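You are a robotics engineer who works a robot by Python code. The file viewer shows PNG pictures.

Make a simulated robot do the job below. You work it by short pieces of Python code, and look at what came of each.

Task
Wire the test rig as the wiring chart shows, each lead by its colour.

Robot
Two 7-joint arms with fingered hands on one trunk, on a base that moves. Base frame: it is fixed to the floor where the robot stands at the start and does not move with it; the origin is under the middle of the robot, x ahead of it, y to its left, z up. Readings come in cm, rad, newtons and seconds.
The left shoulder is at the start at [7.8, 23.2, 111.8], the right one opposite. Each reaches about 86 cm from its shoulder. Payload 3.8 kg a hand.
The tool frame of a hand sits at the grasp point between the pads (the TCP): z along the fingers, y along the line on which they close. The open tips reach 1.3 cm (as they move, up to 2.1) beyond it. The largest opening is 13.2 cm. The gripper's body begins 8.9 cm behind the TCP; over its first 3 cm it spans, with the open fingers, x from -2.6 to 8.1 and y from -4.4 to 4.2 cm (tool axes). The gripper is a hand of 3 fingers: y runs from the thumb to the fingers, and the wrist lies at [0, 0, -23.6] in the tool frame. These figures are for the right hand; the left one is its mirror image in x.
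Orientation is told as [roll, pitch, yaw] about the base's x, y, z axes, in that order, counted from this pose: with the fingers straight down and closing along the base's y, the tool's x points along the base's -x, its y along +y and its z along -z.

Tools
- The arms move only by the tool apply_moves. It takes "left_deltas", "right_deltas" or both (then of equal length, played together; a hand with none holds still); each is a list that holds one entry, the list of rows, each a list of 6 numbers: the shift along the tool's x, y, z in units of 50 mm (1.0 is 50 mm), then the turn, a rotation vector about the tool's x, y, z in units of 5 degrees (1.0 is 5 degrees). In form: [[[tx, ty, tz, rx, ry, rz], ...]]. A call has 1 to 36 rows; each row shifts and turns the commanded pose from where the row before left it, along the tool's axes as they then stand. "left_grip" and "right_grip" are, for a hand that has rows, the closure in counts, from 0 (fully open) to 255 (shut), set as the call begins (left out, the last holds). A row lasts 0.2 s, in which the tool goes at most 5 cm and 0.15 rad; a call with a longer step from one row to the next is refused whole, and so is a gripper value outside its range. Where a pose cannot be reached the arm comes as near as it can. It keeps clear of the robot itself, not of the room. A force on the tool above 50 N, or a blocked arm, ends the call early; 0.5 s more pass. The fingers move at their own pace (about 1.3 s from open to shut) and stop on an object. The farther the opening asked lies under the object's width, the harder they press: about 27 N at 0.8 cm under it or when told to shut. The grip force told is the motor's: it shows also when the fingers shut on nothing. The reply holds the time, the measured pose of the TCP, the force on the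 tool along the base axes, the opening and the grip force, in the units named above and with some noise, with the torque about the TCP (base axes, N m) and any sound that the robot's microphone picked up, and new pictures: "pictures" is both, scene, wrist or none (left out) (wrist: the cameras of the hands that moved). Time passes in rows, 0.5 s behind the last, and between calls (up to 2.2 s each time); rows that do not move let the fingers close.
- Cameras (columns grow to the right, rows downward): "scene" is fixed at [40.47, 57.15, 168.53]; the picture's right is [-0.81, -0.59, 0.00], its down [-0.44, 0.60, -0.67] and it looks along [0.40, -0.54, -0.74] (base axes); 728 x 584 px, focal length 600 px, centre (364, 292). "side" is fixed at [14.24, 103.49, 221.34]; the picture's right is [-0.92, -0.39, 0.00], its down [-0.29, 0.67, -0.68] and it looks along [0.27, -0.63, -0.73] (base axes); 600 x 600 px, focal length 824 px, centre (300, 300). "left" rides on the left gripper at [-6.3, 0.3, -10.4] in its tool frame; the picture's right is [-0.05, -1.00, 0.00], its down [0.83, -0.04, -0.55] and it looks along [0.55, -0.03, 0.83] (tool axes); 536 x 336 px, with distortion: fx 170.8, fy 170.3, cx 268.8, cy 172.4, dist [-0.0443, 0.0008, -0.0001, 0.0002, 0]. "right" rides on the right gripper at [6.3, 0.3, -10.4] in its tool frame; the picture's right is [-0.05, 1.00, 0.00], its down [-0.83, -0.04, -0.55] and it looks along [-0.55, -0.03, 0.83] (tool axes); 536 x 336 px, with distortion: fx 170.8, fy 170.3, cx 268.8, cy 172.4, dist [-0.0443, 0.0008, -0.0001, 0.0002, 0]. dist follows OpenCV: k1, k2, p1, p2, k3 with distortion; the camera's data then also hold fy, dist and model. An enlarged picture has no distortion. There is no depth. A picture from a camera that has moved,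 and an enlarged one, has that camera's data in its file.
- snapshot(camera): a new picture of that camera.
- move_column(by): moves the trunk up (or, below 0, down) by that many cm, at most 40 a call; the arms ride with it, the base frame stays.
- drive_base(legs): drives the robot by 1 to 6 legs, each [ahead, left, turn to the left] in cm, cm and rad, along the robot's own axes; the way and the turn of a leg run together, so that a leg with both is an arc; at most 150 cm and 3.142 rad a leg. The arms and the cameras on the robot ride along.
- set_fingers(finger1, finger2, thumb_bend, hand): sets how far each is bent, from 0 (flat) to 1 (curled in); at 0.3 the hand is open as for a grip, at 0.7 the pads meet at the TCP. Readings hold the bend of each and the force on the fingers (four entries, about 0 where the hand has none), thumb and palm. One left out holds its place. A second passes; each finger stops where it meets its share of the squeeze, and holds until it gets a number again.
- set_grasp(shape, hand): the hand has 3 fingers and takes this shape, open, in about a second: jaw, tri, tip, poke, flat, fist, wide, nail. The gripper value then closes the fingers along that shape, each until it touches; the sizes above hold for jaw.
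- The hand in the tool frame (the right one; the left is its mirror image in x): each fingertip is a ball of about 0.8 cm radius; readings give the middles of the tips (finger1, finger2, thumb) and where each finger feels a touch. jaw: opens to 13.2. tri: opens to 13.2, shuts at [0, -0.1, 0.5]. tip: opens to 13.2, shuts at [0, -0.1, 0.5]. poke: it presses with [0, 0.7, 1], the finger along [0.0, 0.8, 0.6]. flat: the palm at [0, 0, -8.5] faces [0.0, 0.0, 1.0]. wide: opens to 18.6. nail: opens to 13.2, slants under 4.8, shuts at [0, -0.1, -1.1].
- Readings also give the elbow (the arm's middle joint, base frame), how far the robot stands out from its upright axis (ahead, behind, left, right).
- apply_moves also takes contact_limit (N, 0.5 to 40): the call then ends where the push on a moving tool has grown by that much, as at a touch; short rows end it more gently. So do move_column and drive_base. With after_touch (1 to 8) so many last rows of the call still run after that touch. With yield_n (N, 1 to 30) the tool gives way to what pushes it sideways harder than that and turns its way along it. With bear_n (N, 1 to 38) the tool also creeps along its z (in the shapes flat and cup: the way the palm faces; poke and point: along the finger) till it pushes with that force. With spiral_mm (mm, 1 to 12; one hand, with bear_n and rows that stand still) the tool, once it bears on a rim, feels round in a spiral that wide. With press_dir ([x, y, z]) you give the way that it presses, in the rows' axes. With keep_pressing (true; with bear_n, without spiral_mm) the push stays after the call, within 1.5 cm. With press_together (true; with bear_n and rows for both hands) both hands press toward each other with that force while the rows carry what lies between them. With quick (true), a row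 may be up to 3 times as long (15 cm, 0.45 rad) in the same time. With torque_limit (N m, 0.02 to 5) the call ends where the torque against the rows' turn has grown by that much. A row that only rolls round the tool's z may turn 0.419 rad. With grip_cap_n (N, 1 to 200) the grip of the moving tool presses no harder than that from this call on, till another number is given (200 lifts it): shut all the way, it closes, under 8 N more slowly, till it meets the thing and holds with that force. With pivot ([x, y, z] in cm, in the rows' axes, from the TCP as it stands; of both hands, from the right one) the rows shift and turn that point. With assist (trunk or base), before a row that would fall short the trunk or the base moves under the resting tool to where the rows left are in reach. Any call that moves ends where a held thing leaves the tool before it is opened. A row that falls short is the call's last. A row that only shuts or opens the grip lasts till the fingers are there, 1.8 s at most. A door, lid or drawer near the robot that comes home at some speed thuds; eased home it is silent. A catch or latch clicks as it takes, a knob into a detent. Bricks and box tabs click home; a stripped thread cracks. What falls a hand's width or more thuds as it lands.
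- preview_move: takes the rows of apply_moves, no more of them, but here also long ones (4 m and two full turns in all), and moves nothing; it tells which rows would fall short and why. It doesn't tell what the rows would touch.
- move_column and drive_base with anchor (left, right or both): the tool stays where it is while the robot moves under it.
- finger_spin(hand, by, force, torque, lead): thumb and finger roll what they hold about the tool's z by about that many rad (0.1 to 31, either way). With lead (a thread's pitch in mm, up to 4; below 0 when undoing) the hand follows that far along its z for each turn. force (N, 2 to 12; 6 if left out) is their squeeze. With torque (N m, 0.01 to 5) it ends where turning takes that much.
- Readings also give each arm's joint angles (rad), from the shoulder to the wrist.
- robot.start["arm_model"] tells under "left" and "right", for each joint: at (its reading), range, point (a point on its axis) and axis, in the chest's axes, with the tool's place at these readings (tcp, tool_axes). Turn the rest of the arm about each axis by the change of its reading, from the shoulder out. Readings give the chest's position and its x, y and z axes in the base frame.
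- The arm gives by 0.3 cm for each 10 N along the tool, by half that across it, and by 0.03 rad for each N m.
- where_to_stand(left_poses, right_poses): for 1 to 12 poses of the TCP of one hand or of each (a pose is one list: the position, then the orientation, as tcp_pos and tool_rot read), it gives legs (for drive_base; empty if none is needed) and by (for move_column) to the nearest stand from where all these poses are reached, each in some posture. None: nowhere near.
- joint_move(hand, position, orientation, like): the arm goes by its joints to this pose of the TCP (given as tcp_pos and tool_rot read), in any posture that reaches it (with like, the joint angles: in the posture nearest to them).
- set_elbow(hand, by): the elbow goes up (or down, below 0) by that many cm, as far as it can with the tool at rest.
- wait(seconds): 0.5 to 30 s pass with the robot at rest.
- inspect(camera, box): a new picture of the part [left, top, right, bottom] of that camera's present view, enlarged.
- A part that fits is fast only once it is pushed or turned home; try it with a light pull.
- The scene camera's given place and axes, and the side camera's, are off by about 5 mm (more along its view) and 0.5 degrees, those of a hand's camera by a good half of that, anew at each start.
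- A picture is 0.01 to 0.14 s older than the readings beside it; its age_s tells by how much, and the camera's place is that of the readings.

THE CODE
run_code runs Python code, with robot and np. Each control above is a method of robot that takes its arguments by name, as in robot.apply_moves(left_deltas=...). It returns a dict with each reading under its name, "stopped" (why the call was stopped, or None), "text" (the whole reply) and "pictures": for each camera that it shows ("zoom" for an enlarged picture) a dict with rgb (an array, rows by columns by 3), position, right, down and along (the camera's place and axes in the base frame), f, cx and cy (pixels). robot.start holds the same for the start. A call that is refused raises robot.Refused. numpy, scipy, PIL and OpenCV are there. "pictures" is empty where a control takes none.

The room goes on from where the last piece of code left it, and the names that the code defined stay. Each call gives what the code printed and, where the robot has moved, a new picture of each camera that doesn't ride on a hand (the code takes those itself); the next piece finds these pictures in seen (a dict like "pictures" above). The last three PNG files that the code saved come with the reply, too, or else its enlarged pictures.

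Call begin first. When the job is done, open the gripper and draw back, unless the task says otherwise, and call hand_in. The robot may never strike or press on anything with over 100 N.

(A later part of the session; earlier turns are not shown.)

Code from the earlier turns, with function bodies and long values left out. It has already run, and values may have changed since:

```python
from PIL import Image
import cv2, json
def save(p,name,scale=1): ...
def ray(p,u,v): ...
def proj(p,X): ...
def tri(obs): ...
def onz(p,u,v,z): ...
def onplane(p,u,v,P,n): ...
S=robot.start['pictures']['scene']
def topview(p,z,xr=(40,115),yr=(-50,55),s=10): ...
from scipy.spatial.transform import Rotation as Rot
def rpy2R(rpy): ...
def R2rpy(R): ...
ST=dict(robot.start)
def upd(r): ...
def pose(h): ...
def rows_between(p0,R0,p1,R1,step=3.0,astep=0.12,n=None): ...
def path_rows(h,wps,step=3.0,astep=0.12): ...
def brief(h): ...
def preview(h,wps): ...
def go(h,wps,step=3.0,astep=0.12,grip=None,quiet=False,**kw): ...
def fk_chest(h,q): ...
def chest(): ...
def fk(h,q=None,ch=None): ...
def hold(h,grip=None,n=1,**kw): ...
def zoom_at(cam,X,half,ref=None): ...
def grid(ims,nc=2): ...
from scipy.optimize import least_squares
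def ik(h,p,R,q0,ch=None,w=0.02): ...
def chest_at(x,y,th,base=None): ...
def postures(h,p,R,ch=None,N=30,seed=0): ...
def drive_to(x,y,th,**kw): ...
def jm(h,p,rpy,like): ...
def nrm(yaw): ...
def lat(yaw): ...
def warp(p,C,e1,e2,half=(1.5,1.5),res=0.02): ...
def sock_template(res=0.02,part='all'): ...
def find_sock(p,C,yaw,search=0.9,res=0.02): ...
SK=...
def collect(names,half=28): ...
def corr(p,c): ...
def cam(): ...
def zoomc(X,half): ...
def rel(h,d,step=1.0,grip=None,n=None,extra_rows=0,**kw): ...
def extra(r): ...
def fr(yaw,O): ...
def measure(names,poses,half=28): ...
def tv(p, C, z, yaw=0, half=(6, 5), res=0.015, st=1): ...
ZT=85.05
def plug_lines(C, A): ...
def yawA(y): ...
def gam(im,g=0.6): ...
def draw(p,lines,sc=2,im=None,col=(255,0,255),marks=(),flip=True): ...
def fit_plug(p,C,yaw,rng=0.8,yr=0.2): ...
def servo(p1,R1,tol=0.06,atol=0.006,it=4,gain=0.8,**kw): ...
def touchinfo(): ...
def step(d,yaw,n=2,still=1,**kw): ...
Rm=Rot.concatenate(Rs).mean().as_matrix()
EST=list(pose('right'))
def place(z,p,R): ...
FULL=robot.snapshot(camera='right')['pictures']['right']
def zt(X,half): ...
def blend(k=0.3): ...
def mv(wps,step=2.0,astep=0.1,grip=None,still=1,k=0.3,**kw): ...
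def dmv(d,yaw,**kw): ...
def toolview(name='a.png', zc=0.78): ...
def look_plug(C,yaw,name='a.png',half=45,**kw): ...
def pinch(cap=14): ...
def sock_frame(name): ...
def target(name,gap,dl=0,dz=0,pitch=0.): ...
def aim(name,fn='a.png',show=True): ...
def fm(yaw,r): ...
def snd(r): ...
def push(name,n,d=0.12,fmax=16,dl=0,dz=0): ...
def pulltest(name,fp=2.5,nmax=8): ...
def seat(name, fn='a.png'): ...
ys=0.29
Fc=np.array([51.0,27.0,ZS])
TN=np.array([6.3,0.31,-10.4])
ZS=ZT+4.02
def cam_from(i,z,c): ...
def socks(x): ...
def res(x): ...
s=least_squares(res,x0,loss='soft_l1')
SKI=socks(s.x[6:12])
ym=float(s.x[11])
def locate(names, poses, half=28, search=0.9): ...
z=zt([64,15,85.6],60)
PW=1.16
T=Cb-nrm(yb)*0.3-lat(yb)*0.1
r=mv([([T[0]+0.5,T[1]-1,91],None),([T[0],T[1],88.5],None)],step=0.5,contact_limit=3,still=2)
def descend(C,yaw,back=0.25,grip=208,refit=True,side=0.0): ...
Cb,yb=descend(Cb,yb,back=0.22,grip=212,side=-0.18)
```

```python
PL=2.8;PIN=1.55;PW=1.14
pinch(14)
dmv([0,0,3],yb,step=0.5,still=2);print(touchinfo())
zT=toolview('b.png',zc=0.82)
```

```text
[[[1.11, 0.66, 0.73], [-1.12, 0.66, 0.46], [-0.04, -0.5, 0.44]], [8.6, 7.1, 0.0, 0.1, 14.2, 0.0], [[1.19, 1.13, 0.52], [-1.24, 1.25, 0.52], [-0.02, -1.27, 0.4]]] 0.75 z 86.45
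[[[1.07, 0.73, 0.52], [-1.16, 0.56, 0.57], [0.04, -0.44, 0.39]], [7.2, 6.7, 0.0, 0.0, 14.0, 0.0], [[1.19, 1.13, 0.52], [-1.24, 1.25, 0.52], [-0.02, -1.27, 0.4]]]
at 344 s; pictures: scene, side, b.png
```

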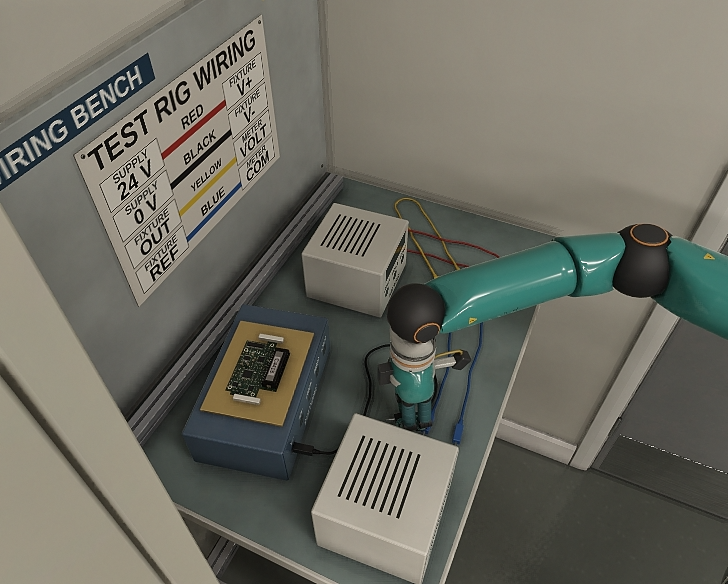

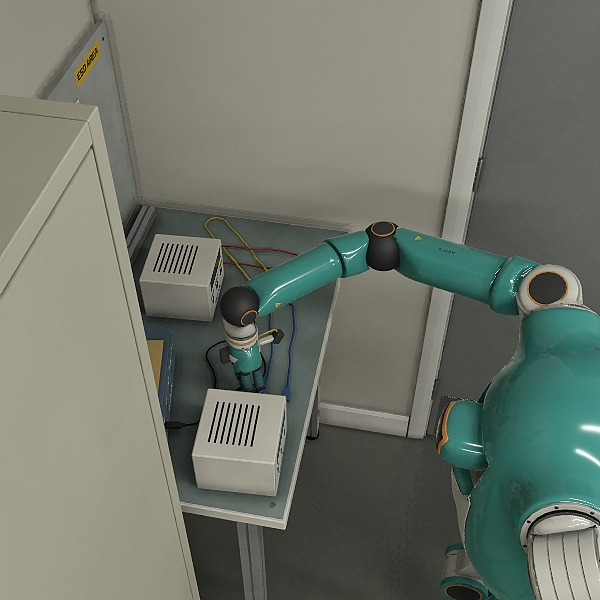

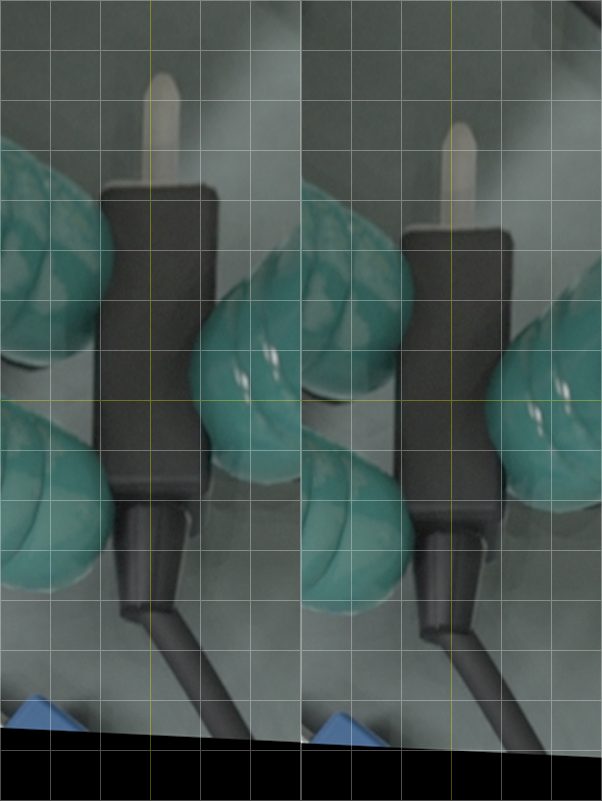

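```python
HOLD=dict(tip=np.array([-3.28,-0.11,0.82]),yaw=-0.026)
ys=SK['0V'][1]
r=mv([([63,13,99],None),([58,12,108],rpy2R([0,0,0.7])),([48,13,110],rpy2R([0,0,0.45]))],step=1.5,astep=0.05,contact_limit=3);print(r['stopped'],brief('right'),touchinfo())
save(zoom_at('scene',[58,14,92],110,S),'a.png')
```

```text
None right p=[ 47.94  12.89 109.95] rpy=[-0.002, -0.004, 0.449] F=[0.5, 0.5, -0.6] T=[0.0, 0.01, -0.01] gap=0.73 gf=14.6 elbow=[40.99, -15.11, 126.57] q=[1.74, 1.14, -1.06, 1.92, -1.26, 1.78, 2.55] [[[1.15, 0.62, 0.56], [-1.12, 0.52, 0.49], [-0.01, -0.61, 0.45]], [7.8, 5.9, 0.0, 0.0, 13.5, 0.0], [[1.19, 1.13, 0.52], [-1.24, 1.25, 0.52], [-0.02, -1.27, 0.4]]]
at 357 s; pictures: scene, side, a.png
```

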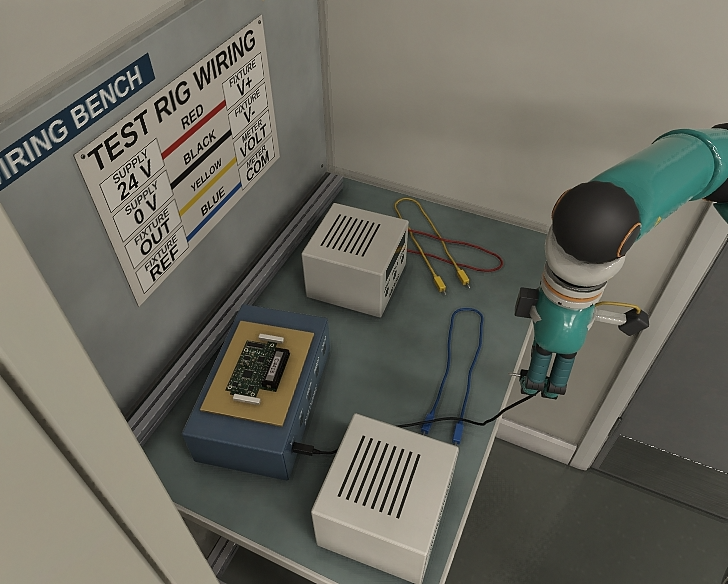

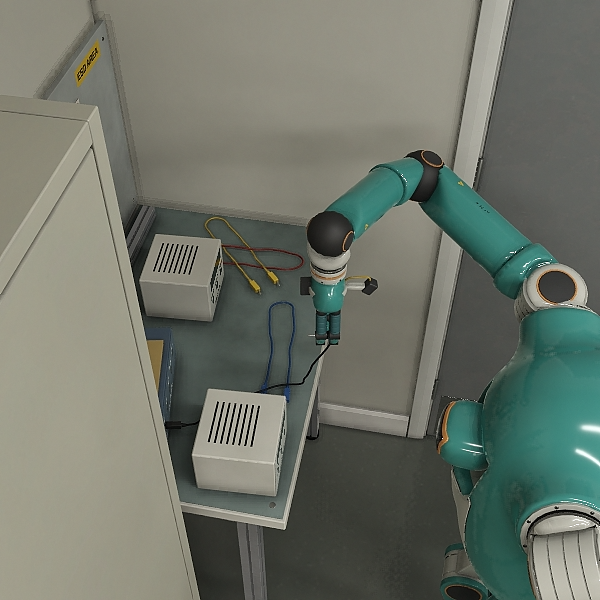

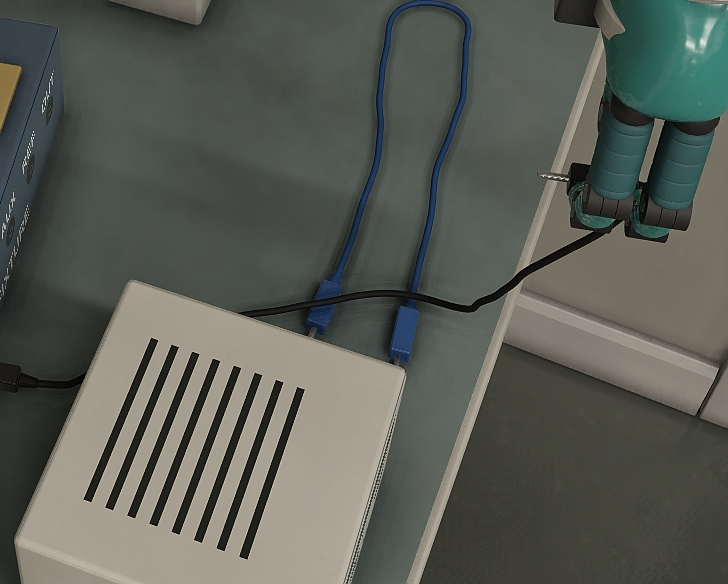

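```python
p1,R1=target('0V',5.0,dl=0)
r=mv([([42,17,104],None),([40.5,19.5,96],R1),(p1,R1)],step=1.2,astep=0.05,contact_limit=3,still=2);print(r['stopped'],brief('right'),touchinfo())
zT=toolview('b.png',zc=0.82)
save(place(robot.snapshot(camera='right')['pictures']['right'],*EST),'a.png',2)
save(zoom_at('scene',EST[0]+nrm(ys)*3,50,S),'c.png')
```

```text
None right p=[44.12 19.67 89.76] rpy=[0.005, 0.001, 0.315] F=[-0.9, 0.5, -0.7] T=[0.02, -0.01, -0.02] gap=0.73 gf=14.1 elbow=[43.92, -7.49, 126.56] q=[1.89, 0.89, -1.78, 2.03, -1.49, 1.1, 2.93] [[[1.16, 0.6, 0.57], [-1.06, 0.55, 0.46], [-0.03, -0.57, 0.36]], [7.6, 6.1, 0.0, 0.0, 13.6, 0.0], [[1.19, 1.13, 0.52], [-1.24, 1.25, 0.52], [-0.02, -1.27, 0.4]]]
at 368 s; pictures: scene, side, b.png, a.png, c.png
```

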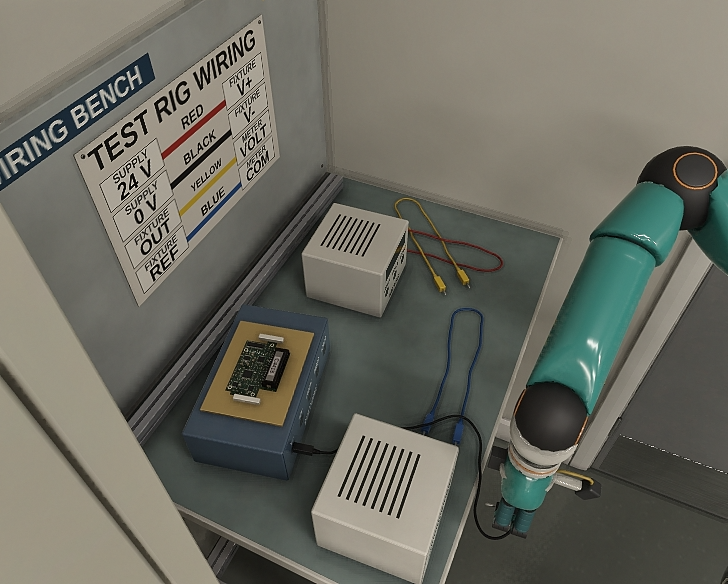

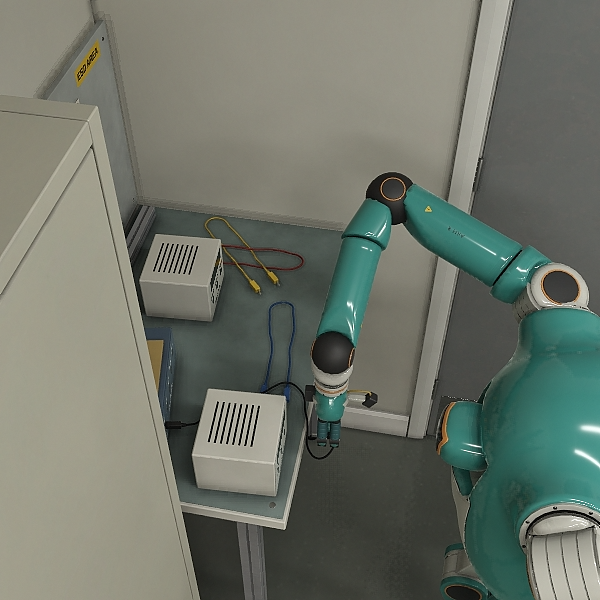

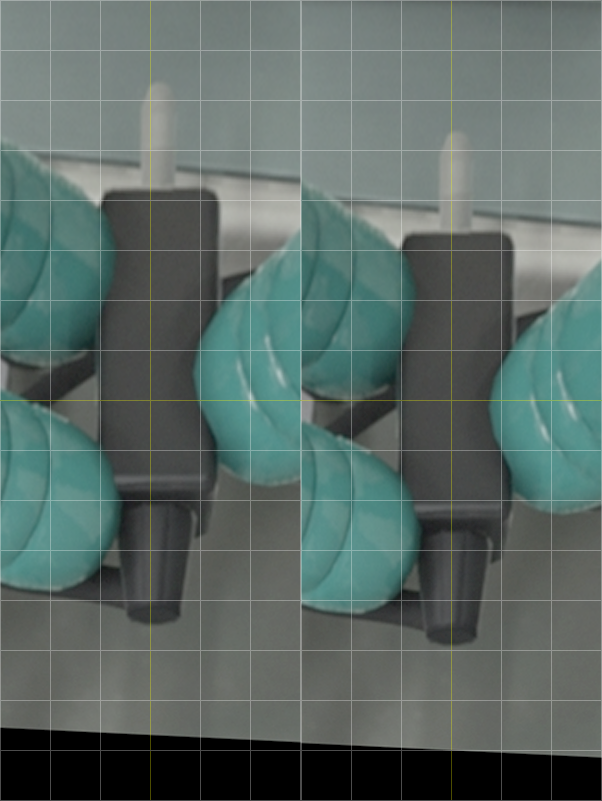

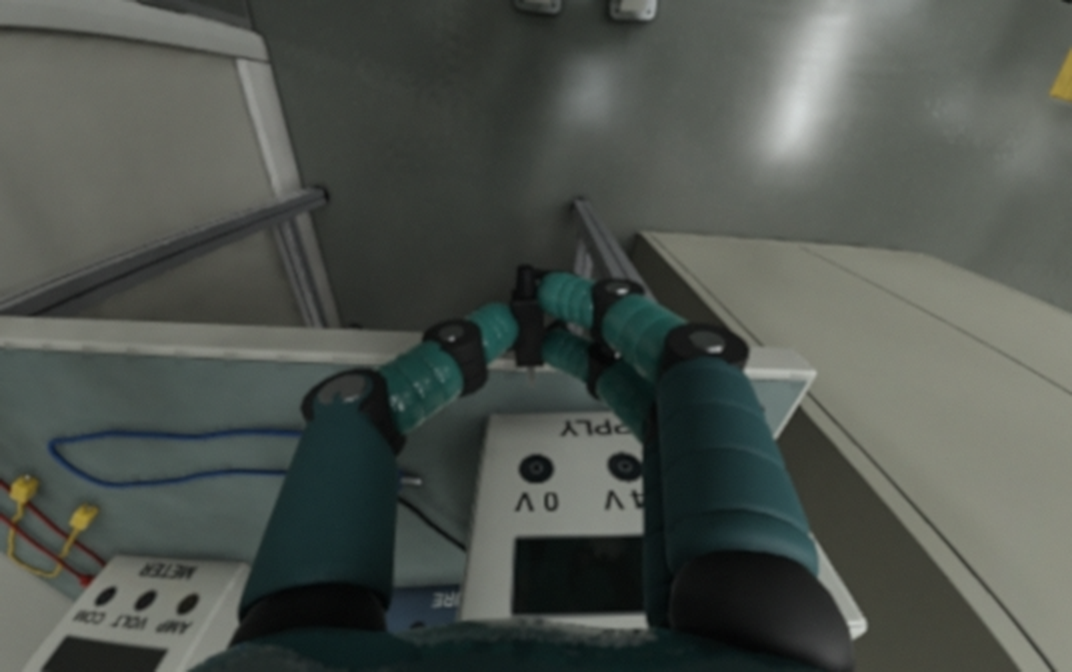

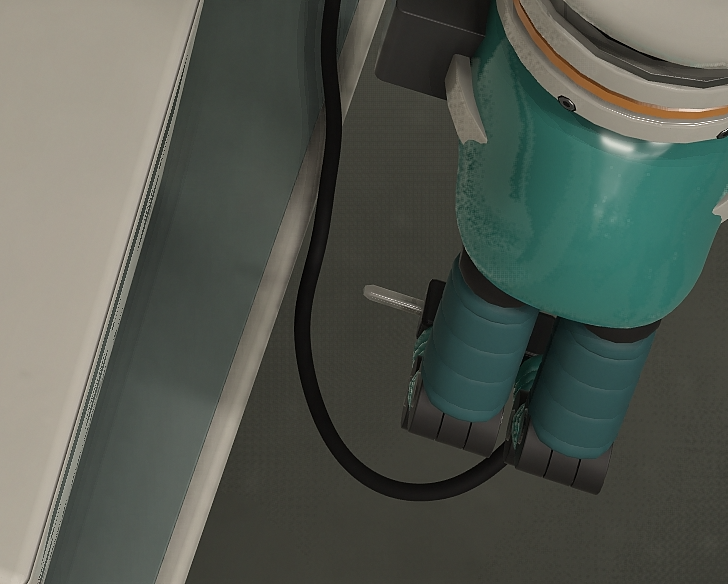

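```python
HOLD=dict(tip=np.array([-3.2,-0.08,0.87]),yaw=-0.01)
p1,R1=target('0V',0.45)
r=mv([(p1,R1)],step=0.4,astep=0.05,contact_limit=3,still=2);print(r['stopped'],fr(ys,SK['0V'][0]))
mv([(p1,R1)],still=2,k=0.4)
X2,z=aim('0V');zT=toolview('b.png',zc=0.82)
save(zoom_at('scene',SK['0V'][0]-nrm(ys)*1.5,30,S),'c.png')
```

```text
None pos(n,l,z)=[-3.61  0.09  0.94] rpy=[-0.004, 0.0, 0.287] F=[-0.87 -1.21  0.1 ] T=[-0.04  0.02  0.01] gap=0.73 gf=13.7
hole-nominal [-0.    0.08 -0.04] scores 0.91 0.88 tip-hole (n,l,z) [-0.44 -0.07  0.07]
at 372 s; pictures: scene, side, a.png, b.png, c.png
```

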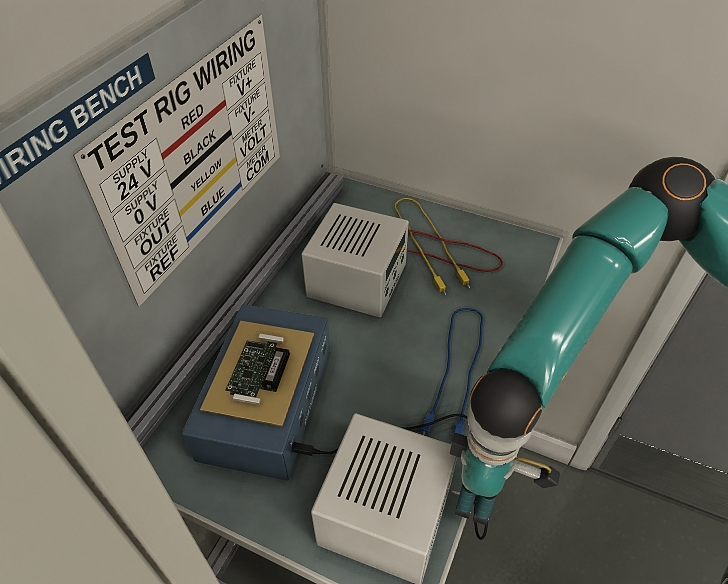

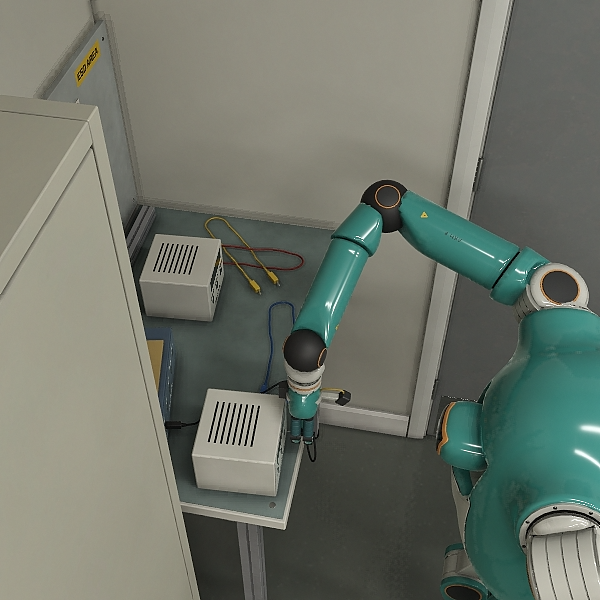

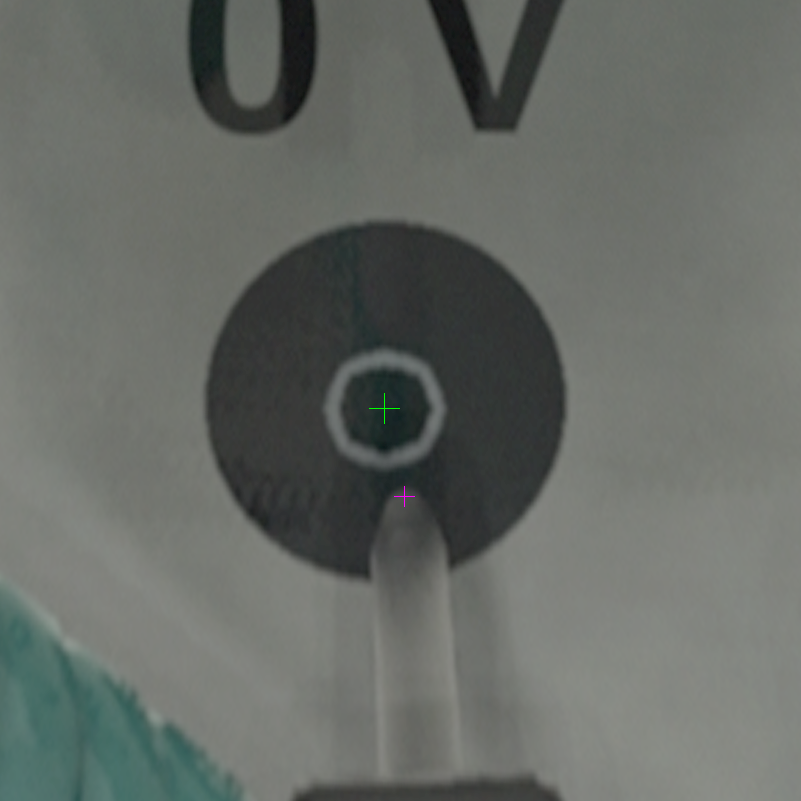

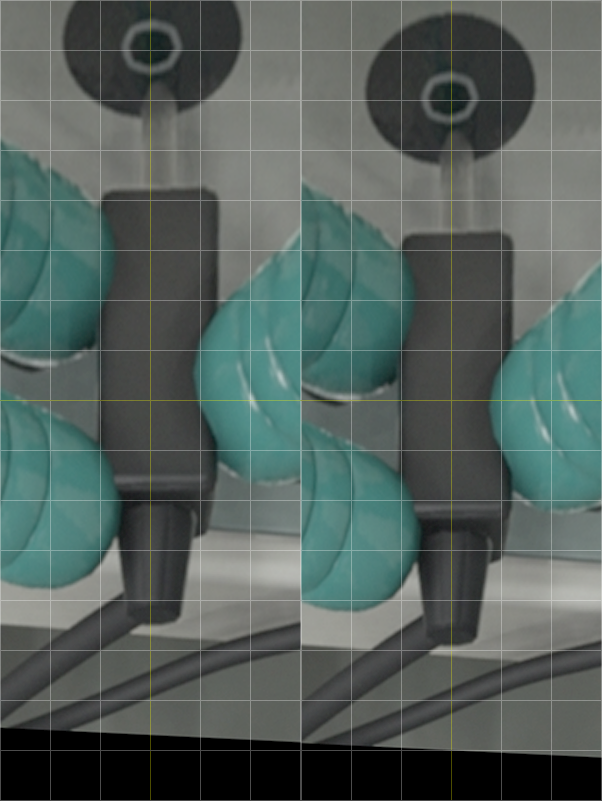

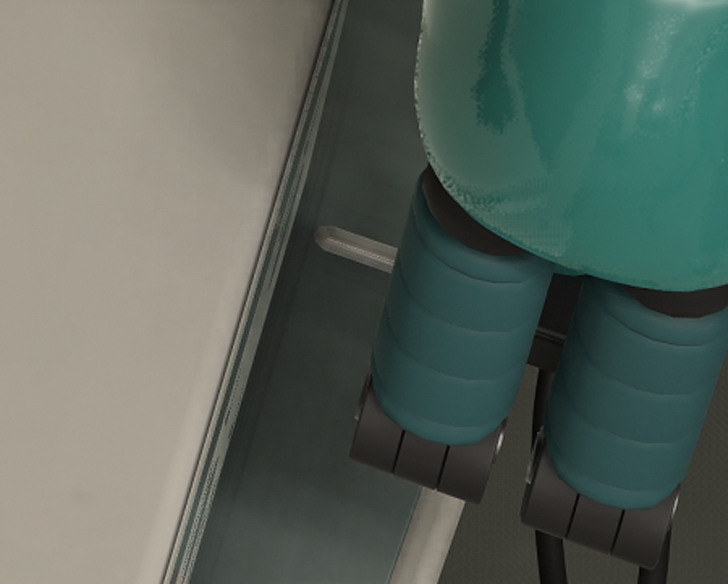

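```python
def enter(name,dl,dz,dist=1.0):
    X,y=SK[name]
    dmv([0,dl,dz],y,k=0,still=1)
    p0=EST[0].copy()
    r=dmv([dist,0,0],y,step=0.06,still=0,contact_limit=3,k=0)
    d=(EST[0]-p0)@nrm(y);EST[0]=p0+nrm(y)*d
    print(bool(r['stopped']),'adv',round(d,2),fr(y,X),touchinfo()[:2])
    aim(name)
enter('0V',0.08,-0.08)
```

```text
True adv 0.8 pos(n,l,z)=[-2.84  0.16  0.89] rpy=[0.001, 0.0, 0.292] F=[-0.16 -1.62  0.5 ] T=[-0.01  0.04  0.  ] gap=0.73 gf=14.3 [[[1.02, 0.6, 0.51], [-1.14, 0.66, 0.62], [-0.02, -0.63, 0.43]], [7.2, 6.4, 0.1, 0.1, 14.1, 0.0]]
hole-nominal [ 0.    0.01 -0.06] scores 0.83 0.67 tip-hole (n,l,z) [0.36 0.09 0.01]
at 376 s; pictures: scene, side, a.png
```

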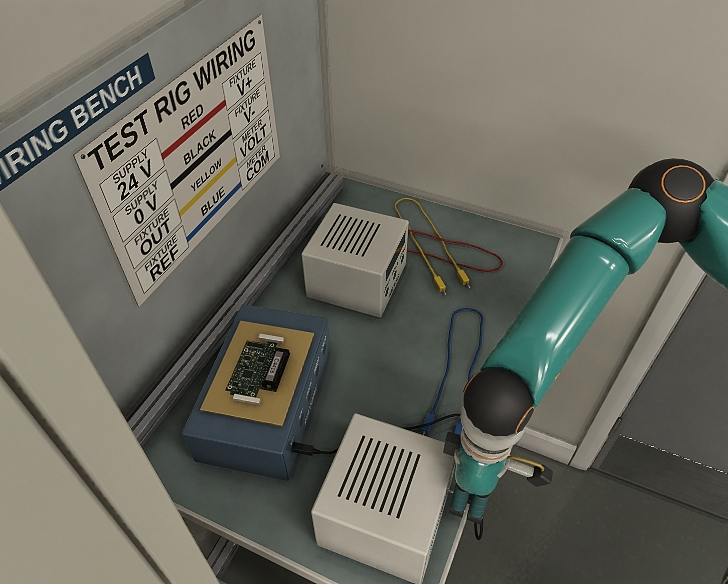

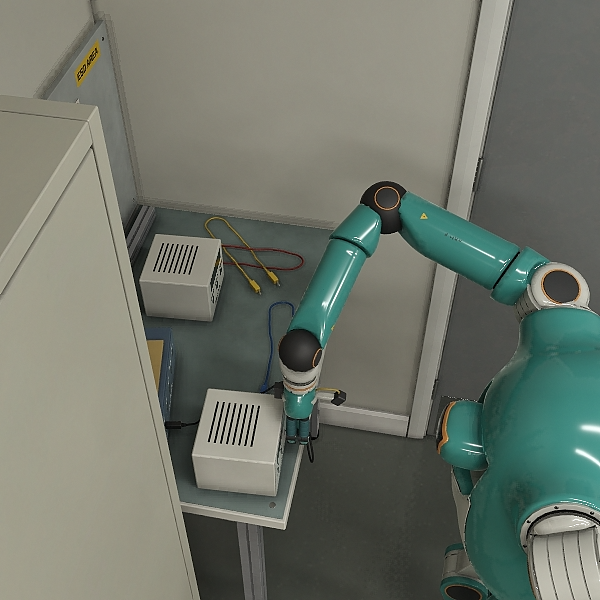

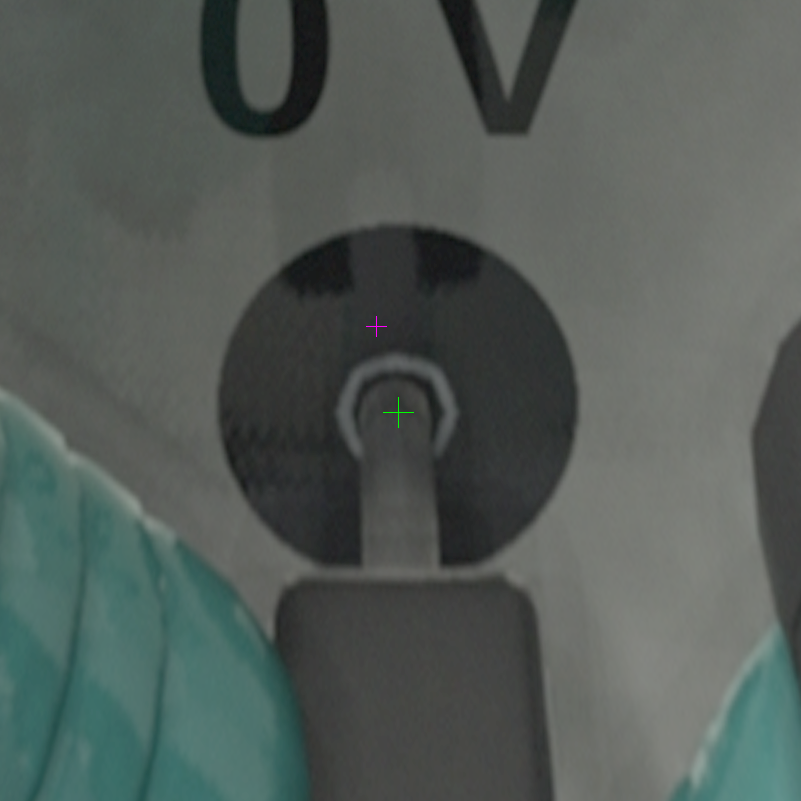

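```python
def push(name,n,d=0.12,fmax=15,after=2):
    X,y=SK[name];F=np.zeros(3);snapped=False;k=0
    for i in range(n):
        r=dmv([d,float(np.clip(0.02*F[1],-.05,.05)),float(np.clip(0.025*F[2],-.05,.05))],y,step=0.05,still=3,k=0,contact_limit=12)
        F=fm(y,r);F=yawA(y).T@np.array(ST['right_wrist_force']) if F is None else F
        print('pos',yawA(y).T@(pose('right')[0]-X),'F',F,r.get('right_touch'),ST['right_finger forces'][:2],ST['right_finger forces'][4],snd(r))
        if any('snap' in l for l in snd(r)): snapped=True
        if snapped:k+=1
        if r['stopped'] or np.linalg.norm(F)>fmax or k>after:break
    return snapped
print(push('0V',16,fmax=14))
zT=toolview('b.png',zc=0.82)
save(zoom_at('scene',SK['0V'][0]-nrm(ys)*1.5,30,S),'c.png')
```

```text
pos [-2.81  0.17  0.9 ] F [-2.52 -1.09  0.43] [[1.12, 0.54, 0.47], [-1.11, 0.56, 0.56], [-0.08, -0.59, 0.37]] [7.5, 6.2] 14.4 []
pos [-2.84  0.24  0.86] F [-4.34  0.09  0.78] [[1.12, 0.64, 0.49], [-1.14, 0.62, 0.4], [-0.03, -0.59, 0.38]] [7.3, 6.7] 14.2 []
pos [-2.81  0.24  0.88] F [-4.16 -0.45  0.82] [[1.07, 0.65, 0.45], [-1.16, 0.65, 0.51], [0.01, -0.67, 0.42]] [7.3, 6.8] 14.3 []
pos [-2.55  0.1   0.93] F [-3.88 -0.31  0.99] [[1.02, 0.6, 0.48], [-1.06, 0.54, 0.49], [0.0, -0.61, 0.42]] [7.4, 6.7] 14.2 []
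pos [-2.5   0.1   0.98] F [-4.55 -0.92  0.37] [[1.06, 0.54, 0.56], [-1.15, 0.55, 0.55], [-0.05, -0.53, 0.45]] [7.5, 6.2] 14.3 []
pos [-2.38  0.08  1.09] F [-6.16 -0.67  0.63] [[1.11, 0.58, 0.47], [-1.01, 0.58, 0.5], [0.07, -0.67, 0.41]] [7.4, 6.3] 14.1 []
pos [-2.39  0.16  1.  ] F [-7.09  0.03  0.99] [[1.2, 0.61, 0.49], [-1.05, 0.55, 0.44], [0.04, -0.63, 0.32]] [7.3, 6.3] 13.9 []
pos [-2.34  0.18  1.  ] F [-8.52 -0.66  1.03] [[1.19, 0.63, 0.52], [-1.08, 0.59, 0.52], [-0.04, -0.59, 0.39]] [7.5, 6.0] 14.2 []
pos [-2.13  0.12  0.96] F [-10.44  -0.41   1.28] [[1.27, 0.64, 0.53], [-1.07, 0.64, 0.54], [0.05, -0.6, 0.33]] [7.5, 6.2] 13.9 []
pos [-2.1   0.16  0.94] F [-10.85  -0.31   1.09] [[1.25, 0.69, 0.48], [-1.05, 0.59, 0.51], [0.04, -0.68, 0.48]] [6.6, 6.4] 13.7 []
pos [-1.88 -0.02  0.95] F [-10.62  -1.34   1.29] [[1.23, 0.66, 0.49], [-1.07, 0.6, 0.44], [-0.05, -0.59, 0.4]] [6.6, 7.9] 13.8 []
pos [-1.98  0.06  1.13] F [-11.32   0.69  -0.73] [[1.17, 0.72, 0.46], [-1.09, 0.64, 0.48], [0.04, -0.63, 0.37]] [6.3, 9.4] 12.8 []
pos [-1.95  0.09  1.1 ] F [-12.8   -1.01   1.18] [[1.18, 0.67, 0.56], [-1.14, 0.59, 0.45], [-0.02, -0.6, 0.39]] [6.5, 9.9] 13.4 ['heard: snap']
pos [-1.93  0.07  1.12] F [-13.73   0.57   0.04] [[1.22, 0.61, 0.53], [-1.08, 0.67, 0.49], [0.01, -0.63, 0.35]] [6.7, 11.3] 13.4 []
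pos [-2.05  0.08  1.11] F [-16.59   0.8    0.14] [[1.21, 0.71, 0.45], [-1.22, 0.58, 0.49], [-0.03, -0.59, 0.39]] [6.9, 14.2] 13.2 []
True
at 397 s; pictures: scene, side, b.png, c.png
```

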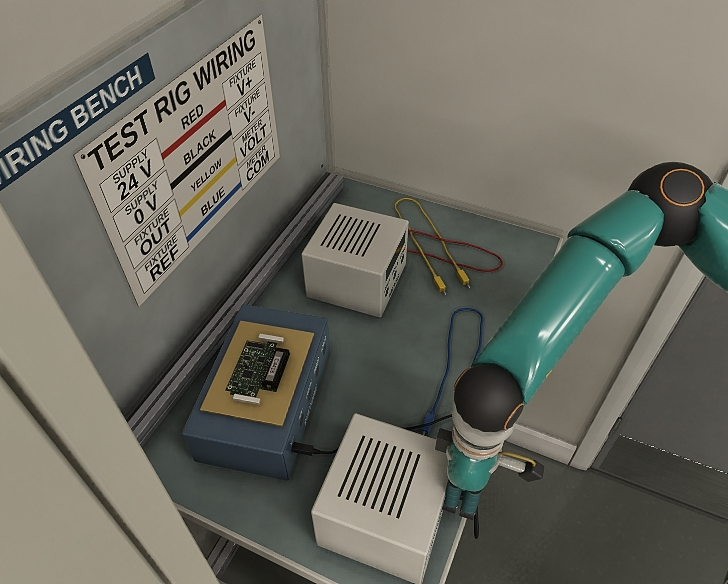

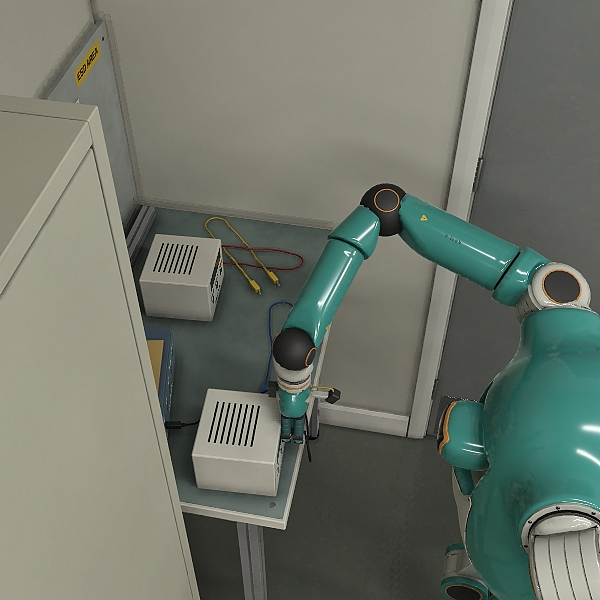

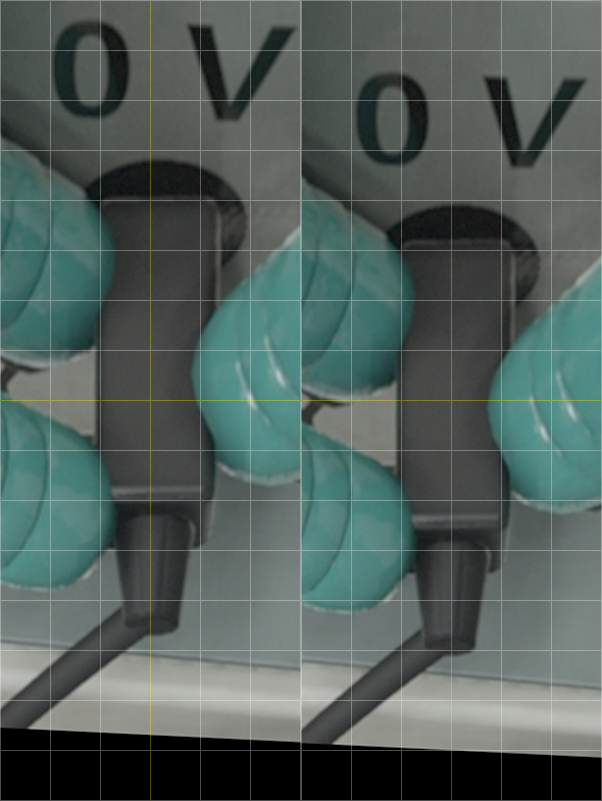

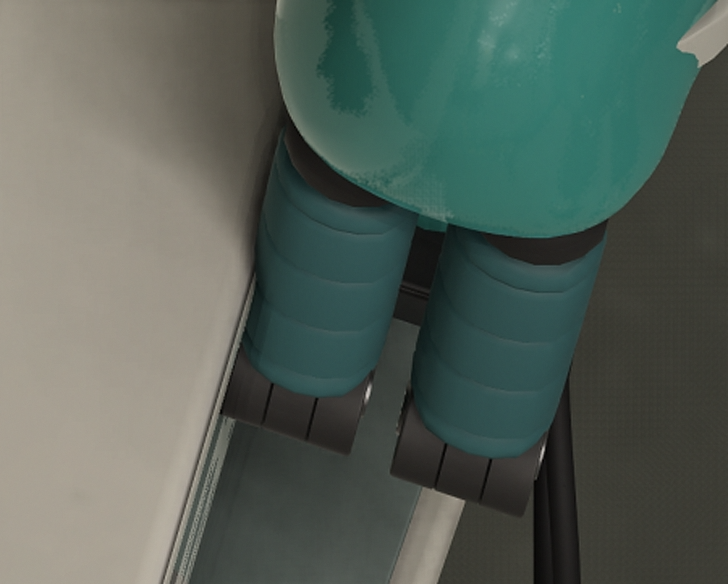

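```python
def pulltest(name,fp=2.0,nmax=10):
    X,y=SK[name];out=[];F=yawA(y).T@np.array(ST['right_wrist_force'])
    for i in range(nmax):
        d=0.25 if F[0]<-7 else 0.1
        r=dmv([-d,0,0],y,step=0.08,still=3,k=0);F=fm(y,r);out.append((round(float(nrm(y)@(pose('right')[0]-X)),2),round(float(F[0]),1),*snd(r)))
        if F[0]>fp:break
    print(out)
    r=dmv([F[0]*0.042,0,0],y,step=0.1,still=3,k=0);print('relaxed',fm(y,r));return F
def release(name,g=210,up=12):
    X,y=SK[name]
    hold('right',g,n=4);upd(robot.wait(seconds=0.7));print(ST['right_finger_gap'],ST['right_wrist_force'],ST['right_finger forces'])
    EST[0],EST[1]=pose('right')
    dmv([-0.5,0,0.15],y,step=0.3,still=0);r=dmv([-0.3,0,3],y,step=0.5,still=1,contact_limit=4);print(r['stopped'],ST['right_wrist_force'])
    if not r['stopped']: dmv([0,0,up-3],y,step=2)
pulltest('0V');release('0V')
mv([([56,10,106],rpy2R([0,0,1.2]))],grip=120)
save(zoom_at('scene',SK['0V'][0]-nrm(ys)*1.5,30,S),'c.png')
z=zt([58,12,85.6],100);Image.fromarray(tv(z,[58,12],ZT+PW,0,(14,12),0.03,st=5)).save('a.png')
```

```text
[(-2.07, -11.7), (-2.09, -7.6), (-2.01, -3.4), (-2.01, -2.9), (-2.02, -1.2), (-2.05, 1.5), (-2.06, 4.4)]
relaxed [ 0.7   0.59 -2.37]
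2.22 [-0.5, 0.1, 0.6] [0.0, 0.8, 0.0, 0.0, 0.0, 0.0]
None [-0.3, 0.4, -0.3]
at 417 s; pictures: scene, side, c.png, a.png
```

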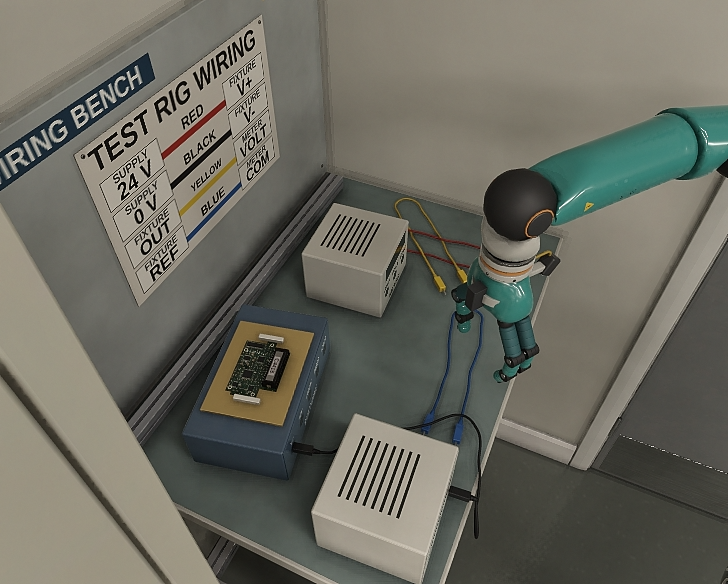

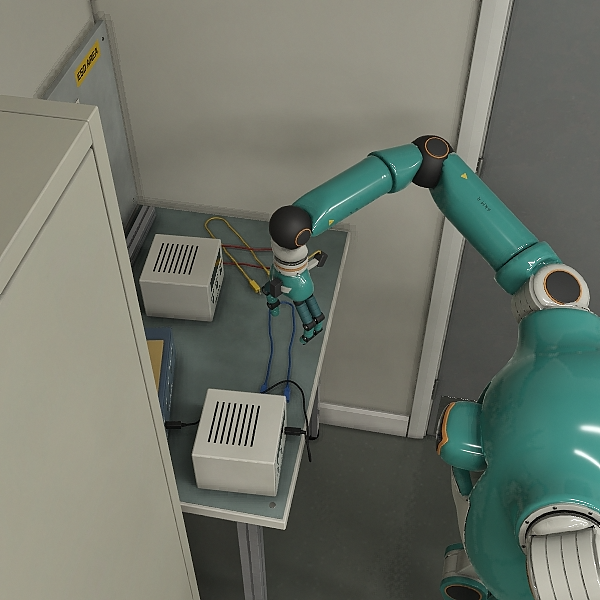

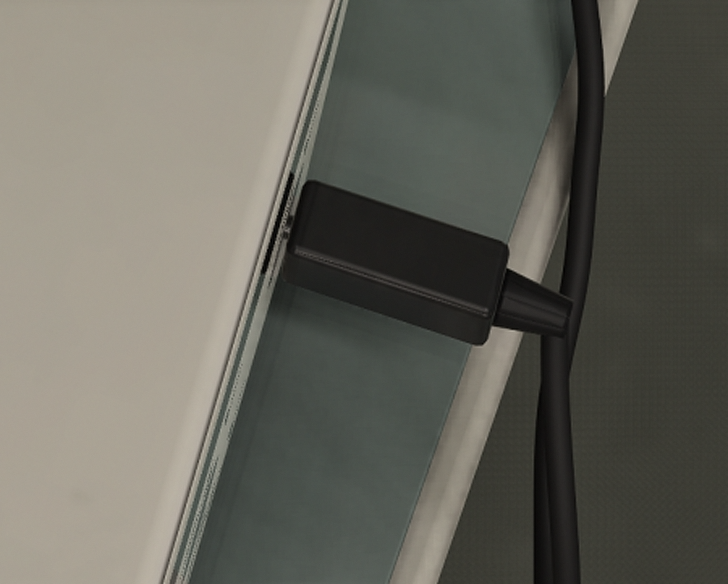

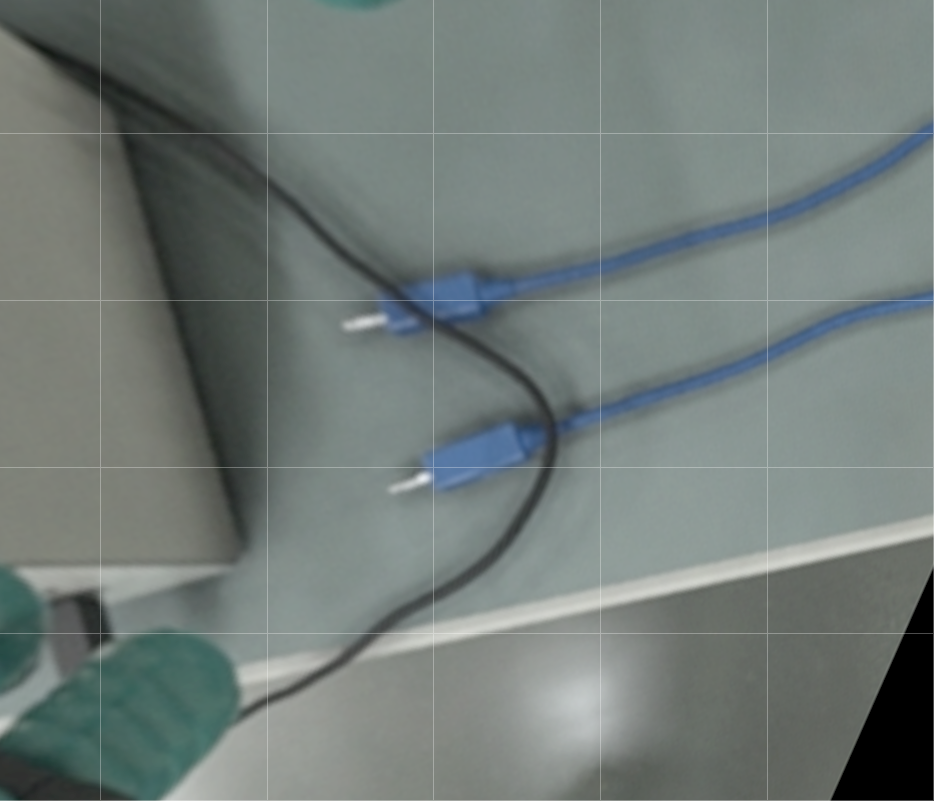

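```python
mv([([50,0,106],rpy2R([0,0,0.4]))],step=3)
drive_to(19,20,0.2);EST[0],EST[1]=pose('right')
mv([([69,-8,98],rpy2R([0,0,0.3]))],step=3,grip=105,still=2)
P=place(robot.snapshot(camera='right')['pictures']['right'],*EST)
z=zt([67,-12,85.2],110)
Image.fromarray(tv(z,[68,-13],ZT+0.2,0,(14,11),0.025,st=2)).save('a.png');print(brief('right'))
```

```text
drive None [19.39, 20.09, 0.21] 
right p=[68.88 -7.81 98.07] rpy=[0.002, -0.001, 0.302] F=[0.1, 0.5, -1.0] T=[0.0, 0.0, 0.0] gap=7.79 gf=0.2 elbow=[46.54, -26.67, 128.07] q=[1.81, 1.59, -1.7, 1.87, -1.33, 1.34, 2.07]
at 422 s; pictures: scene, side, a.png
```

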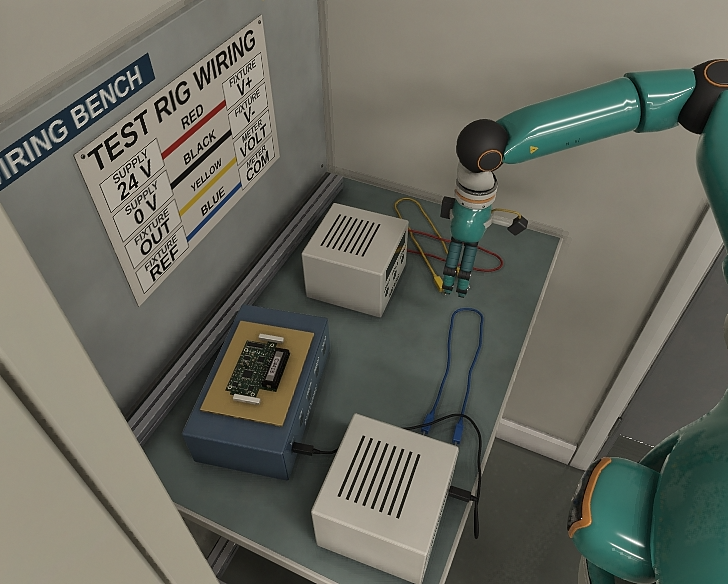

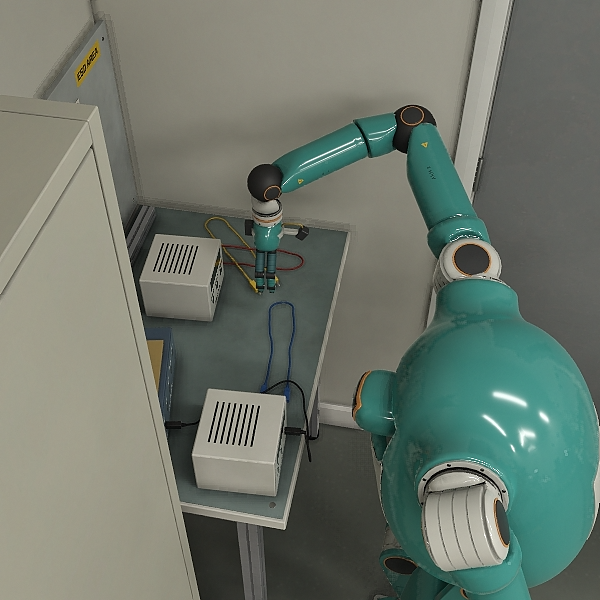

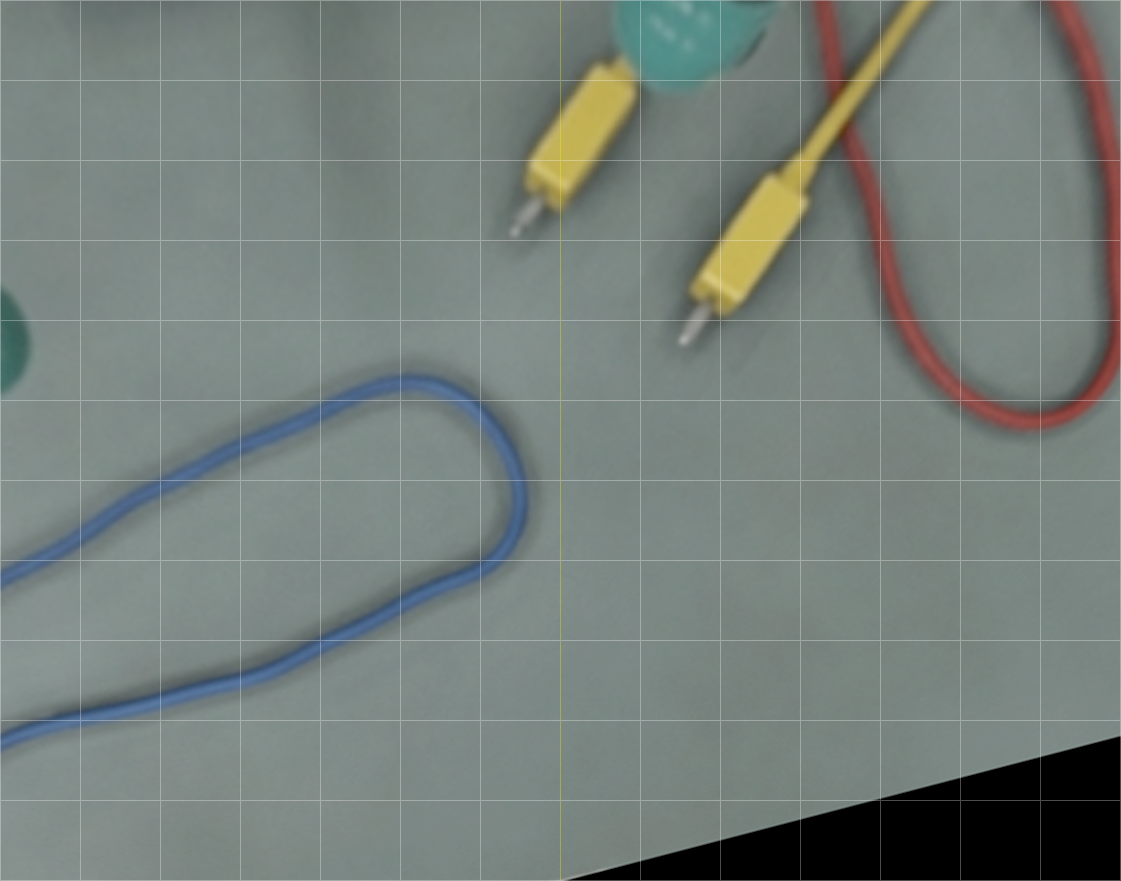

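```python
Rr=rpy2R([0.12,0,0.1]);th=np.array(ST['right_fingertips'][2])
T=np.array([66.7,-9.8,86.0])-Rr@th;print(T)
mv([(T+[0,0,4],Rr),(T+[0,0,0.8],Rr)],step=1.5,still=2)
r=dmv([0,0,-1.5],0,step=0.08,still=0,contact_limit=2.0);print(bool(r['stopped']),EST[0],r.get('right_touch'))
dmv([0,0,0.05],0,k=0)
r=dmv([-0.5,-5,0],0,step=0.4,contact_limit=5);print(r['stopped'],brief('right'))
save(zoom_at('scene',[62,-2,86],110,S),'a.png')
```

```text
[66.25 -5.22 87.04]
True [66.35 -5.28 86.98] [None, None, [0.12, -5.3, 1.41]]
None right p=[ 65.82 -10.37  87.18] rpy=[0.122, -0.003, 0.098] F=[-0.7, 0.6, 0.4] T=[-0.01, 0.01, -0.02] gap=7.82 gf=0.1 elbow=[44.98, -28.71, 125.06] q=[1.55, 1.64, -1.78, 1.9, -1.36, 0.98, 2.16]
at 431 s; pictures: scene, side, a.png
```

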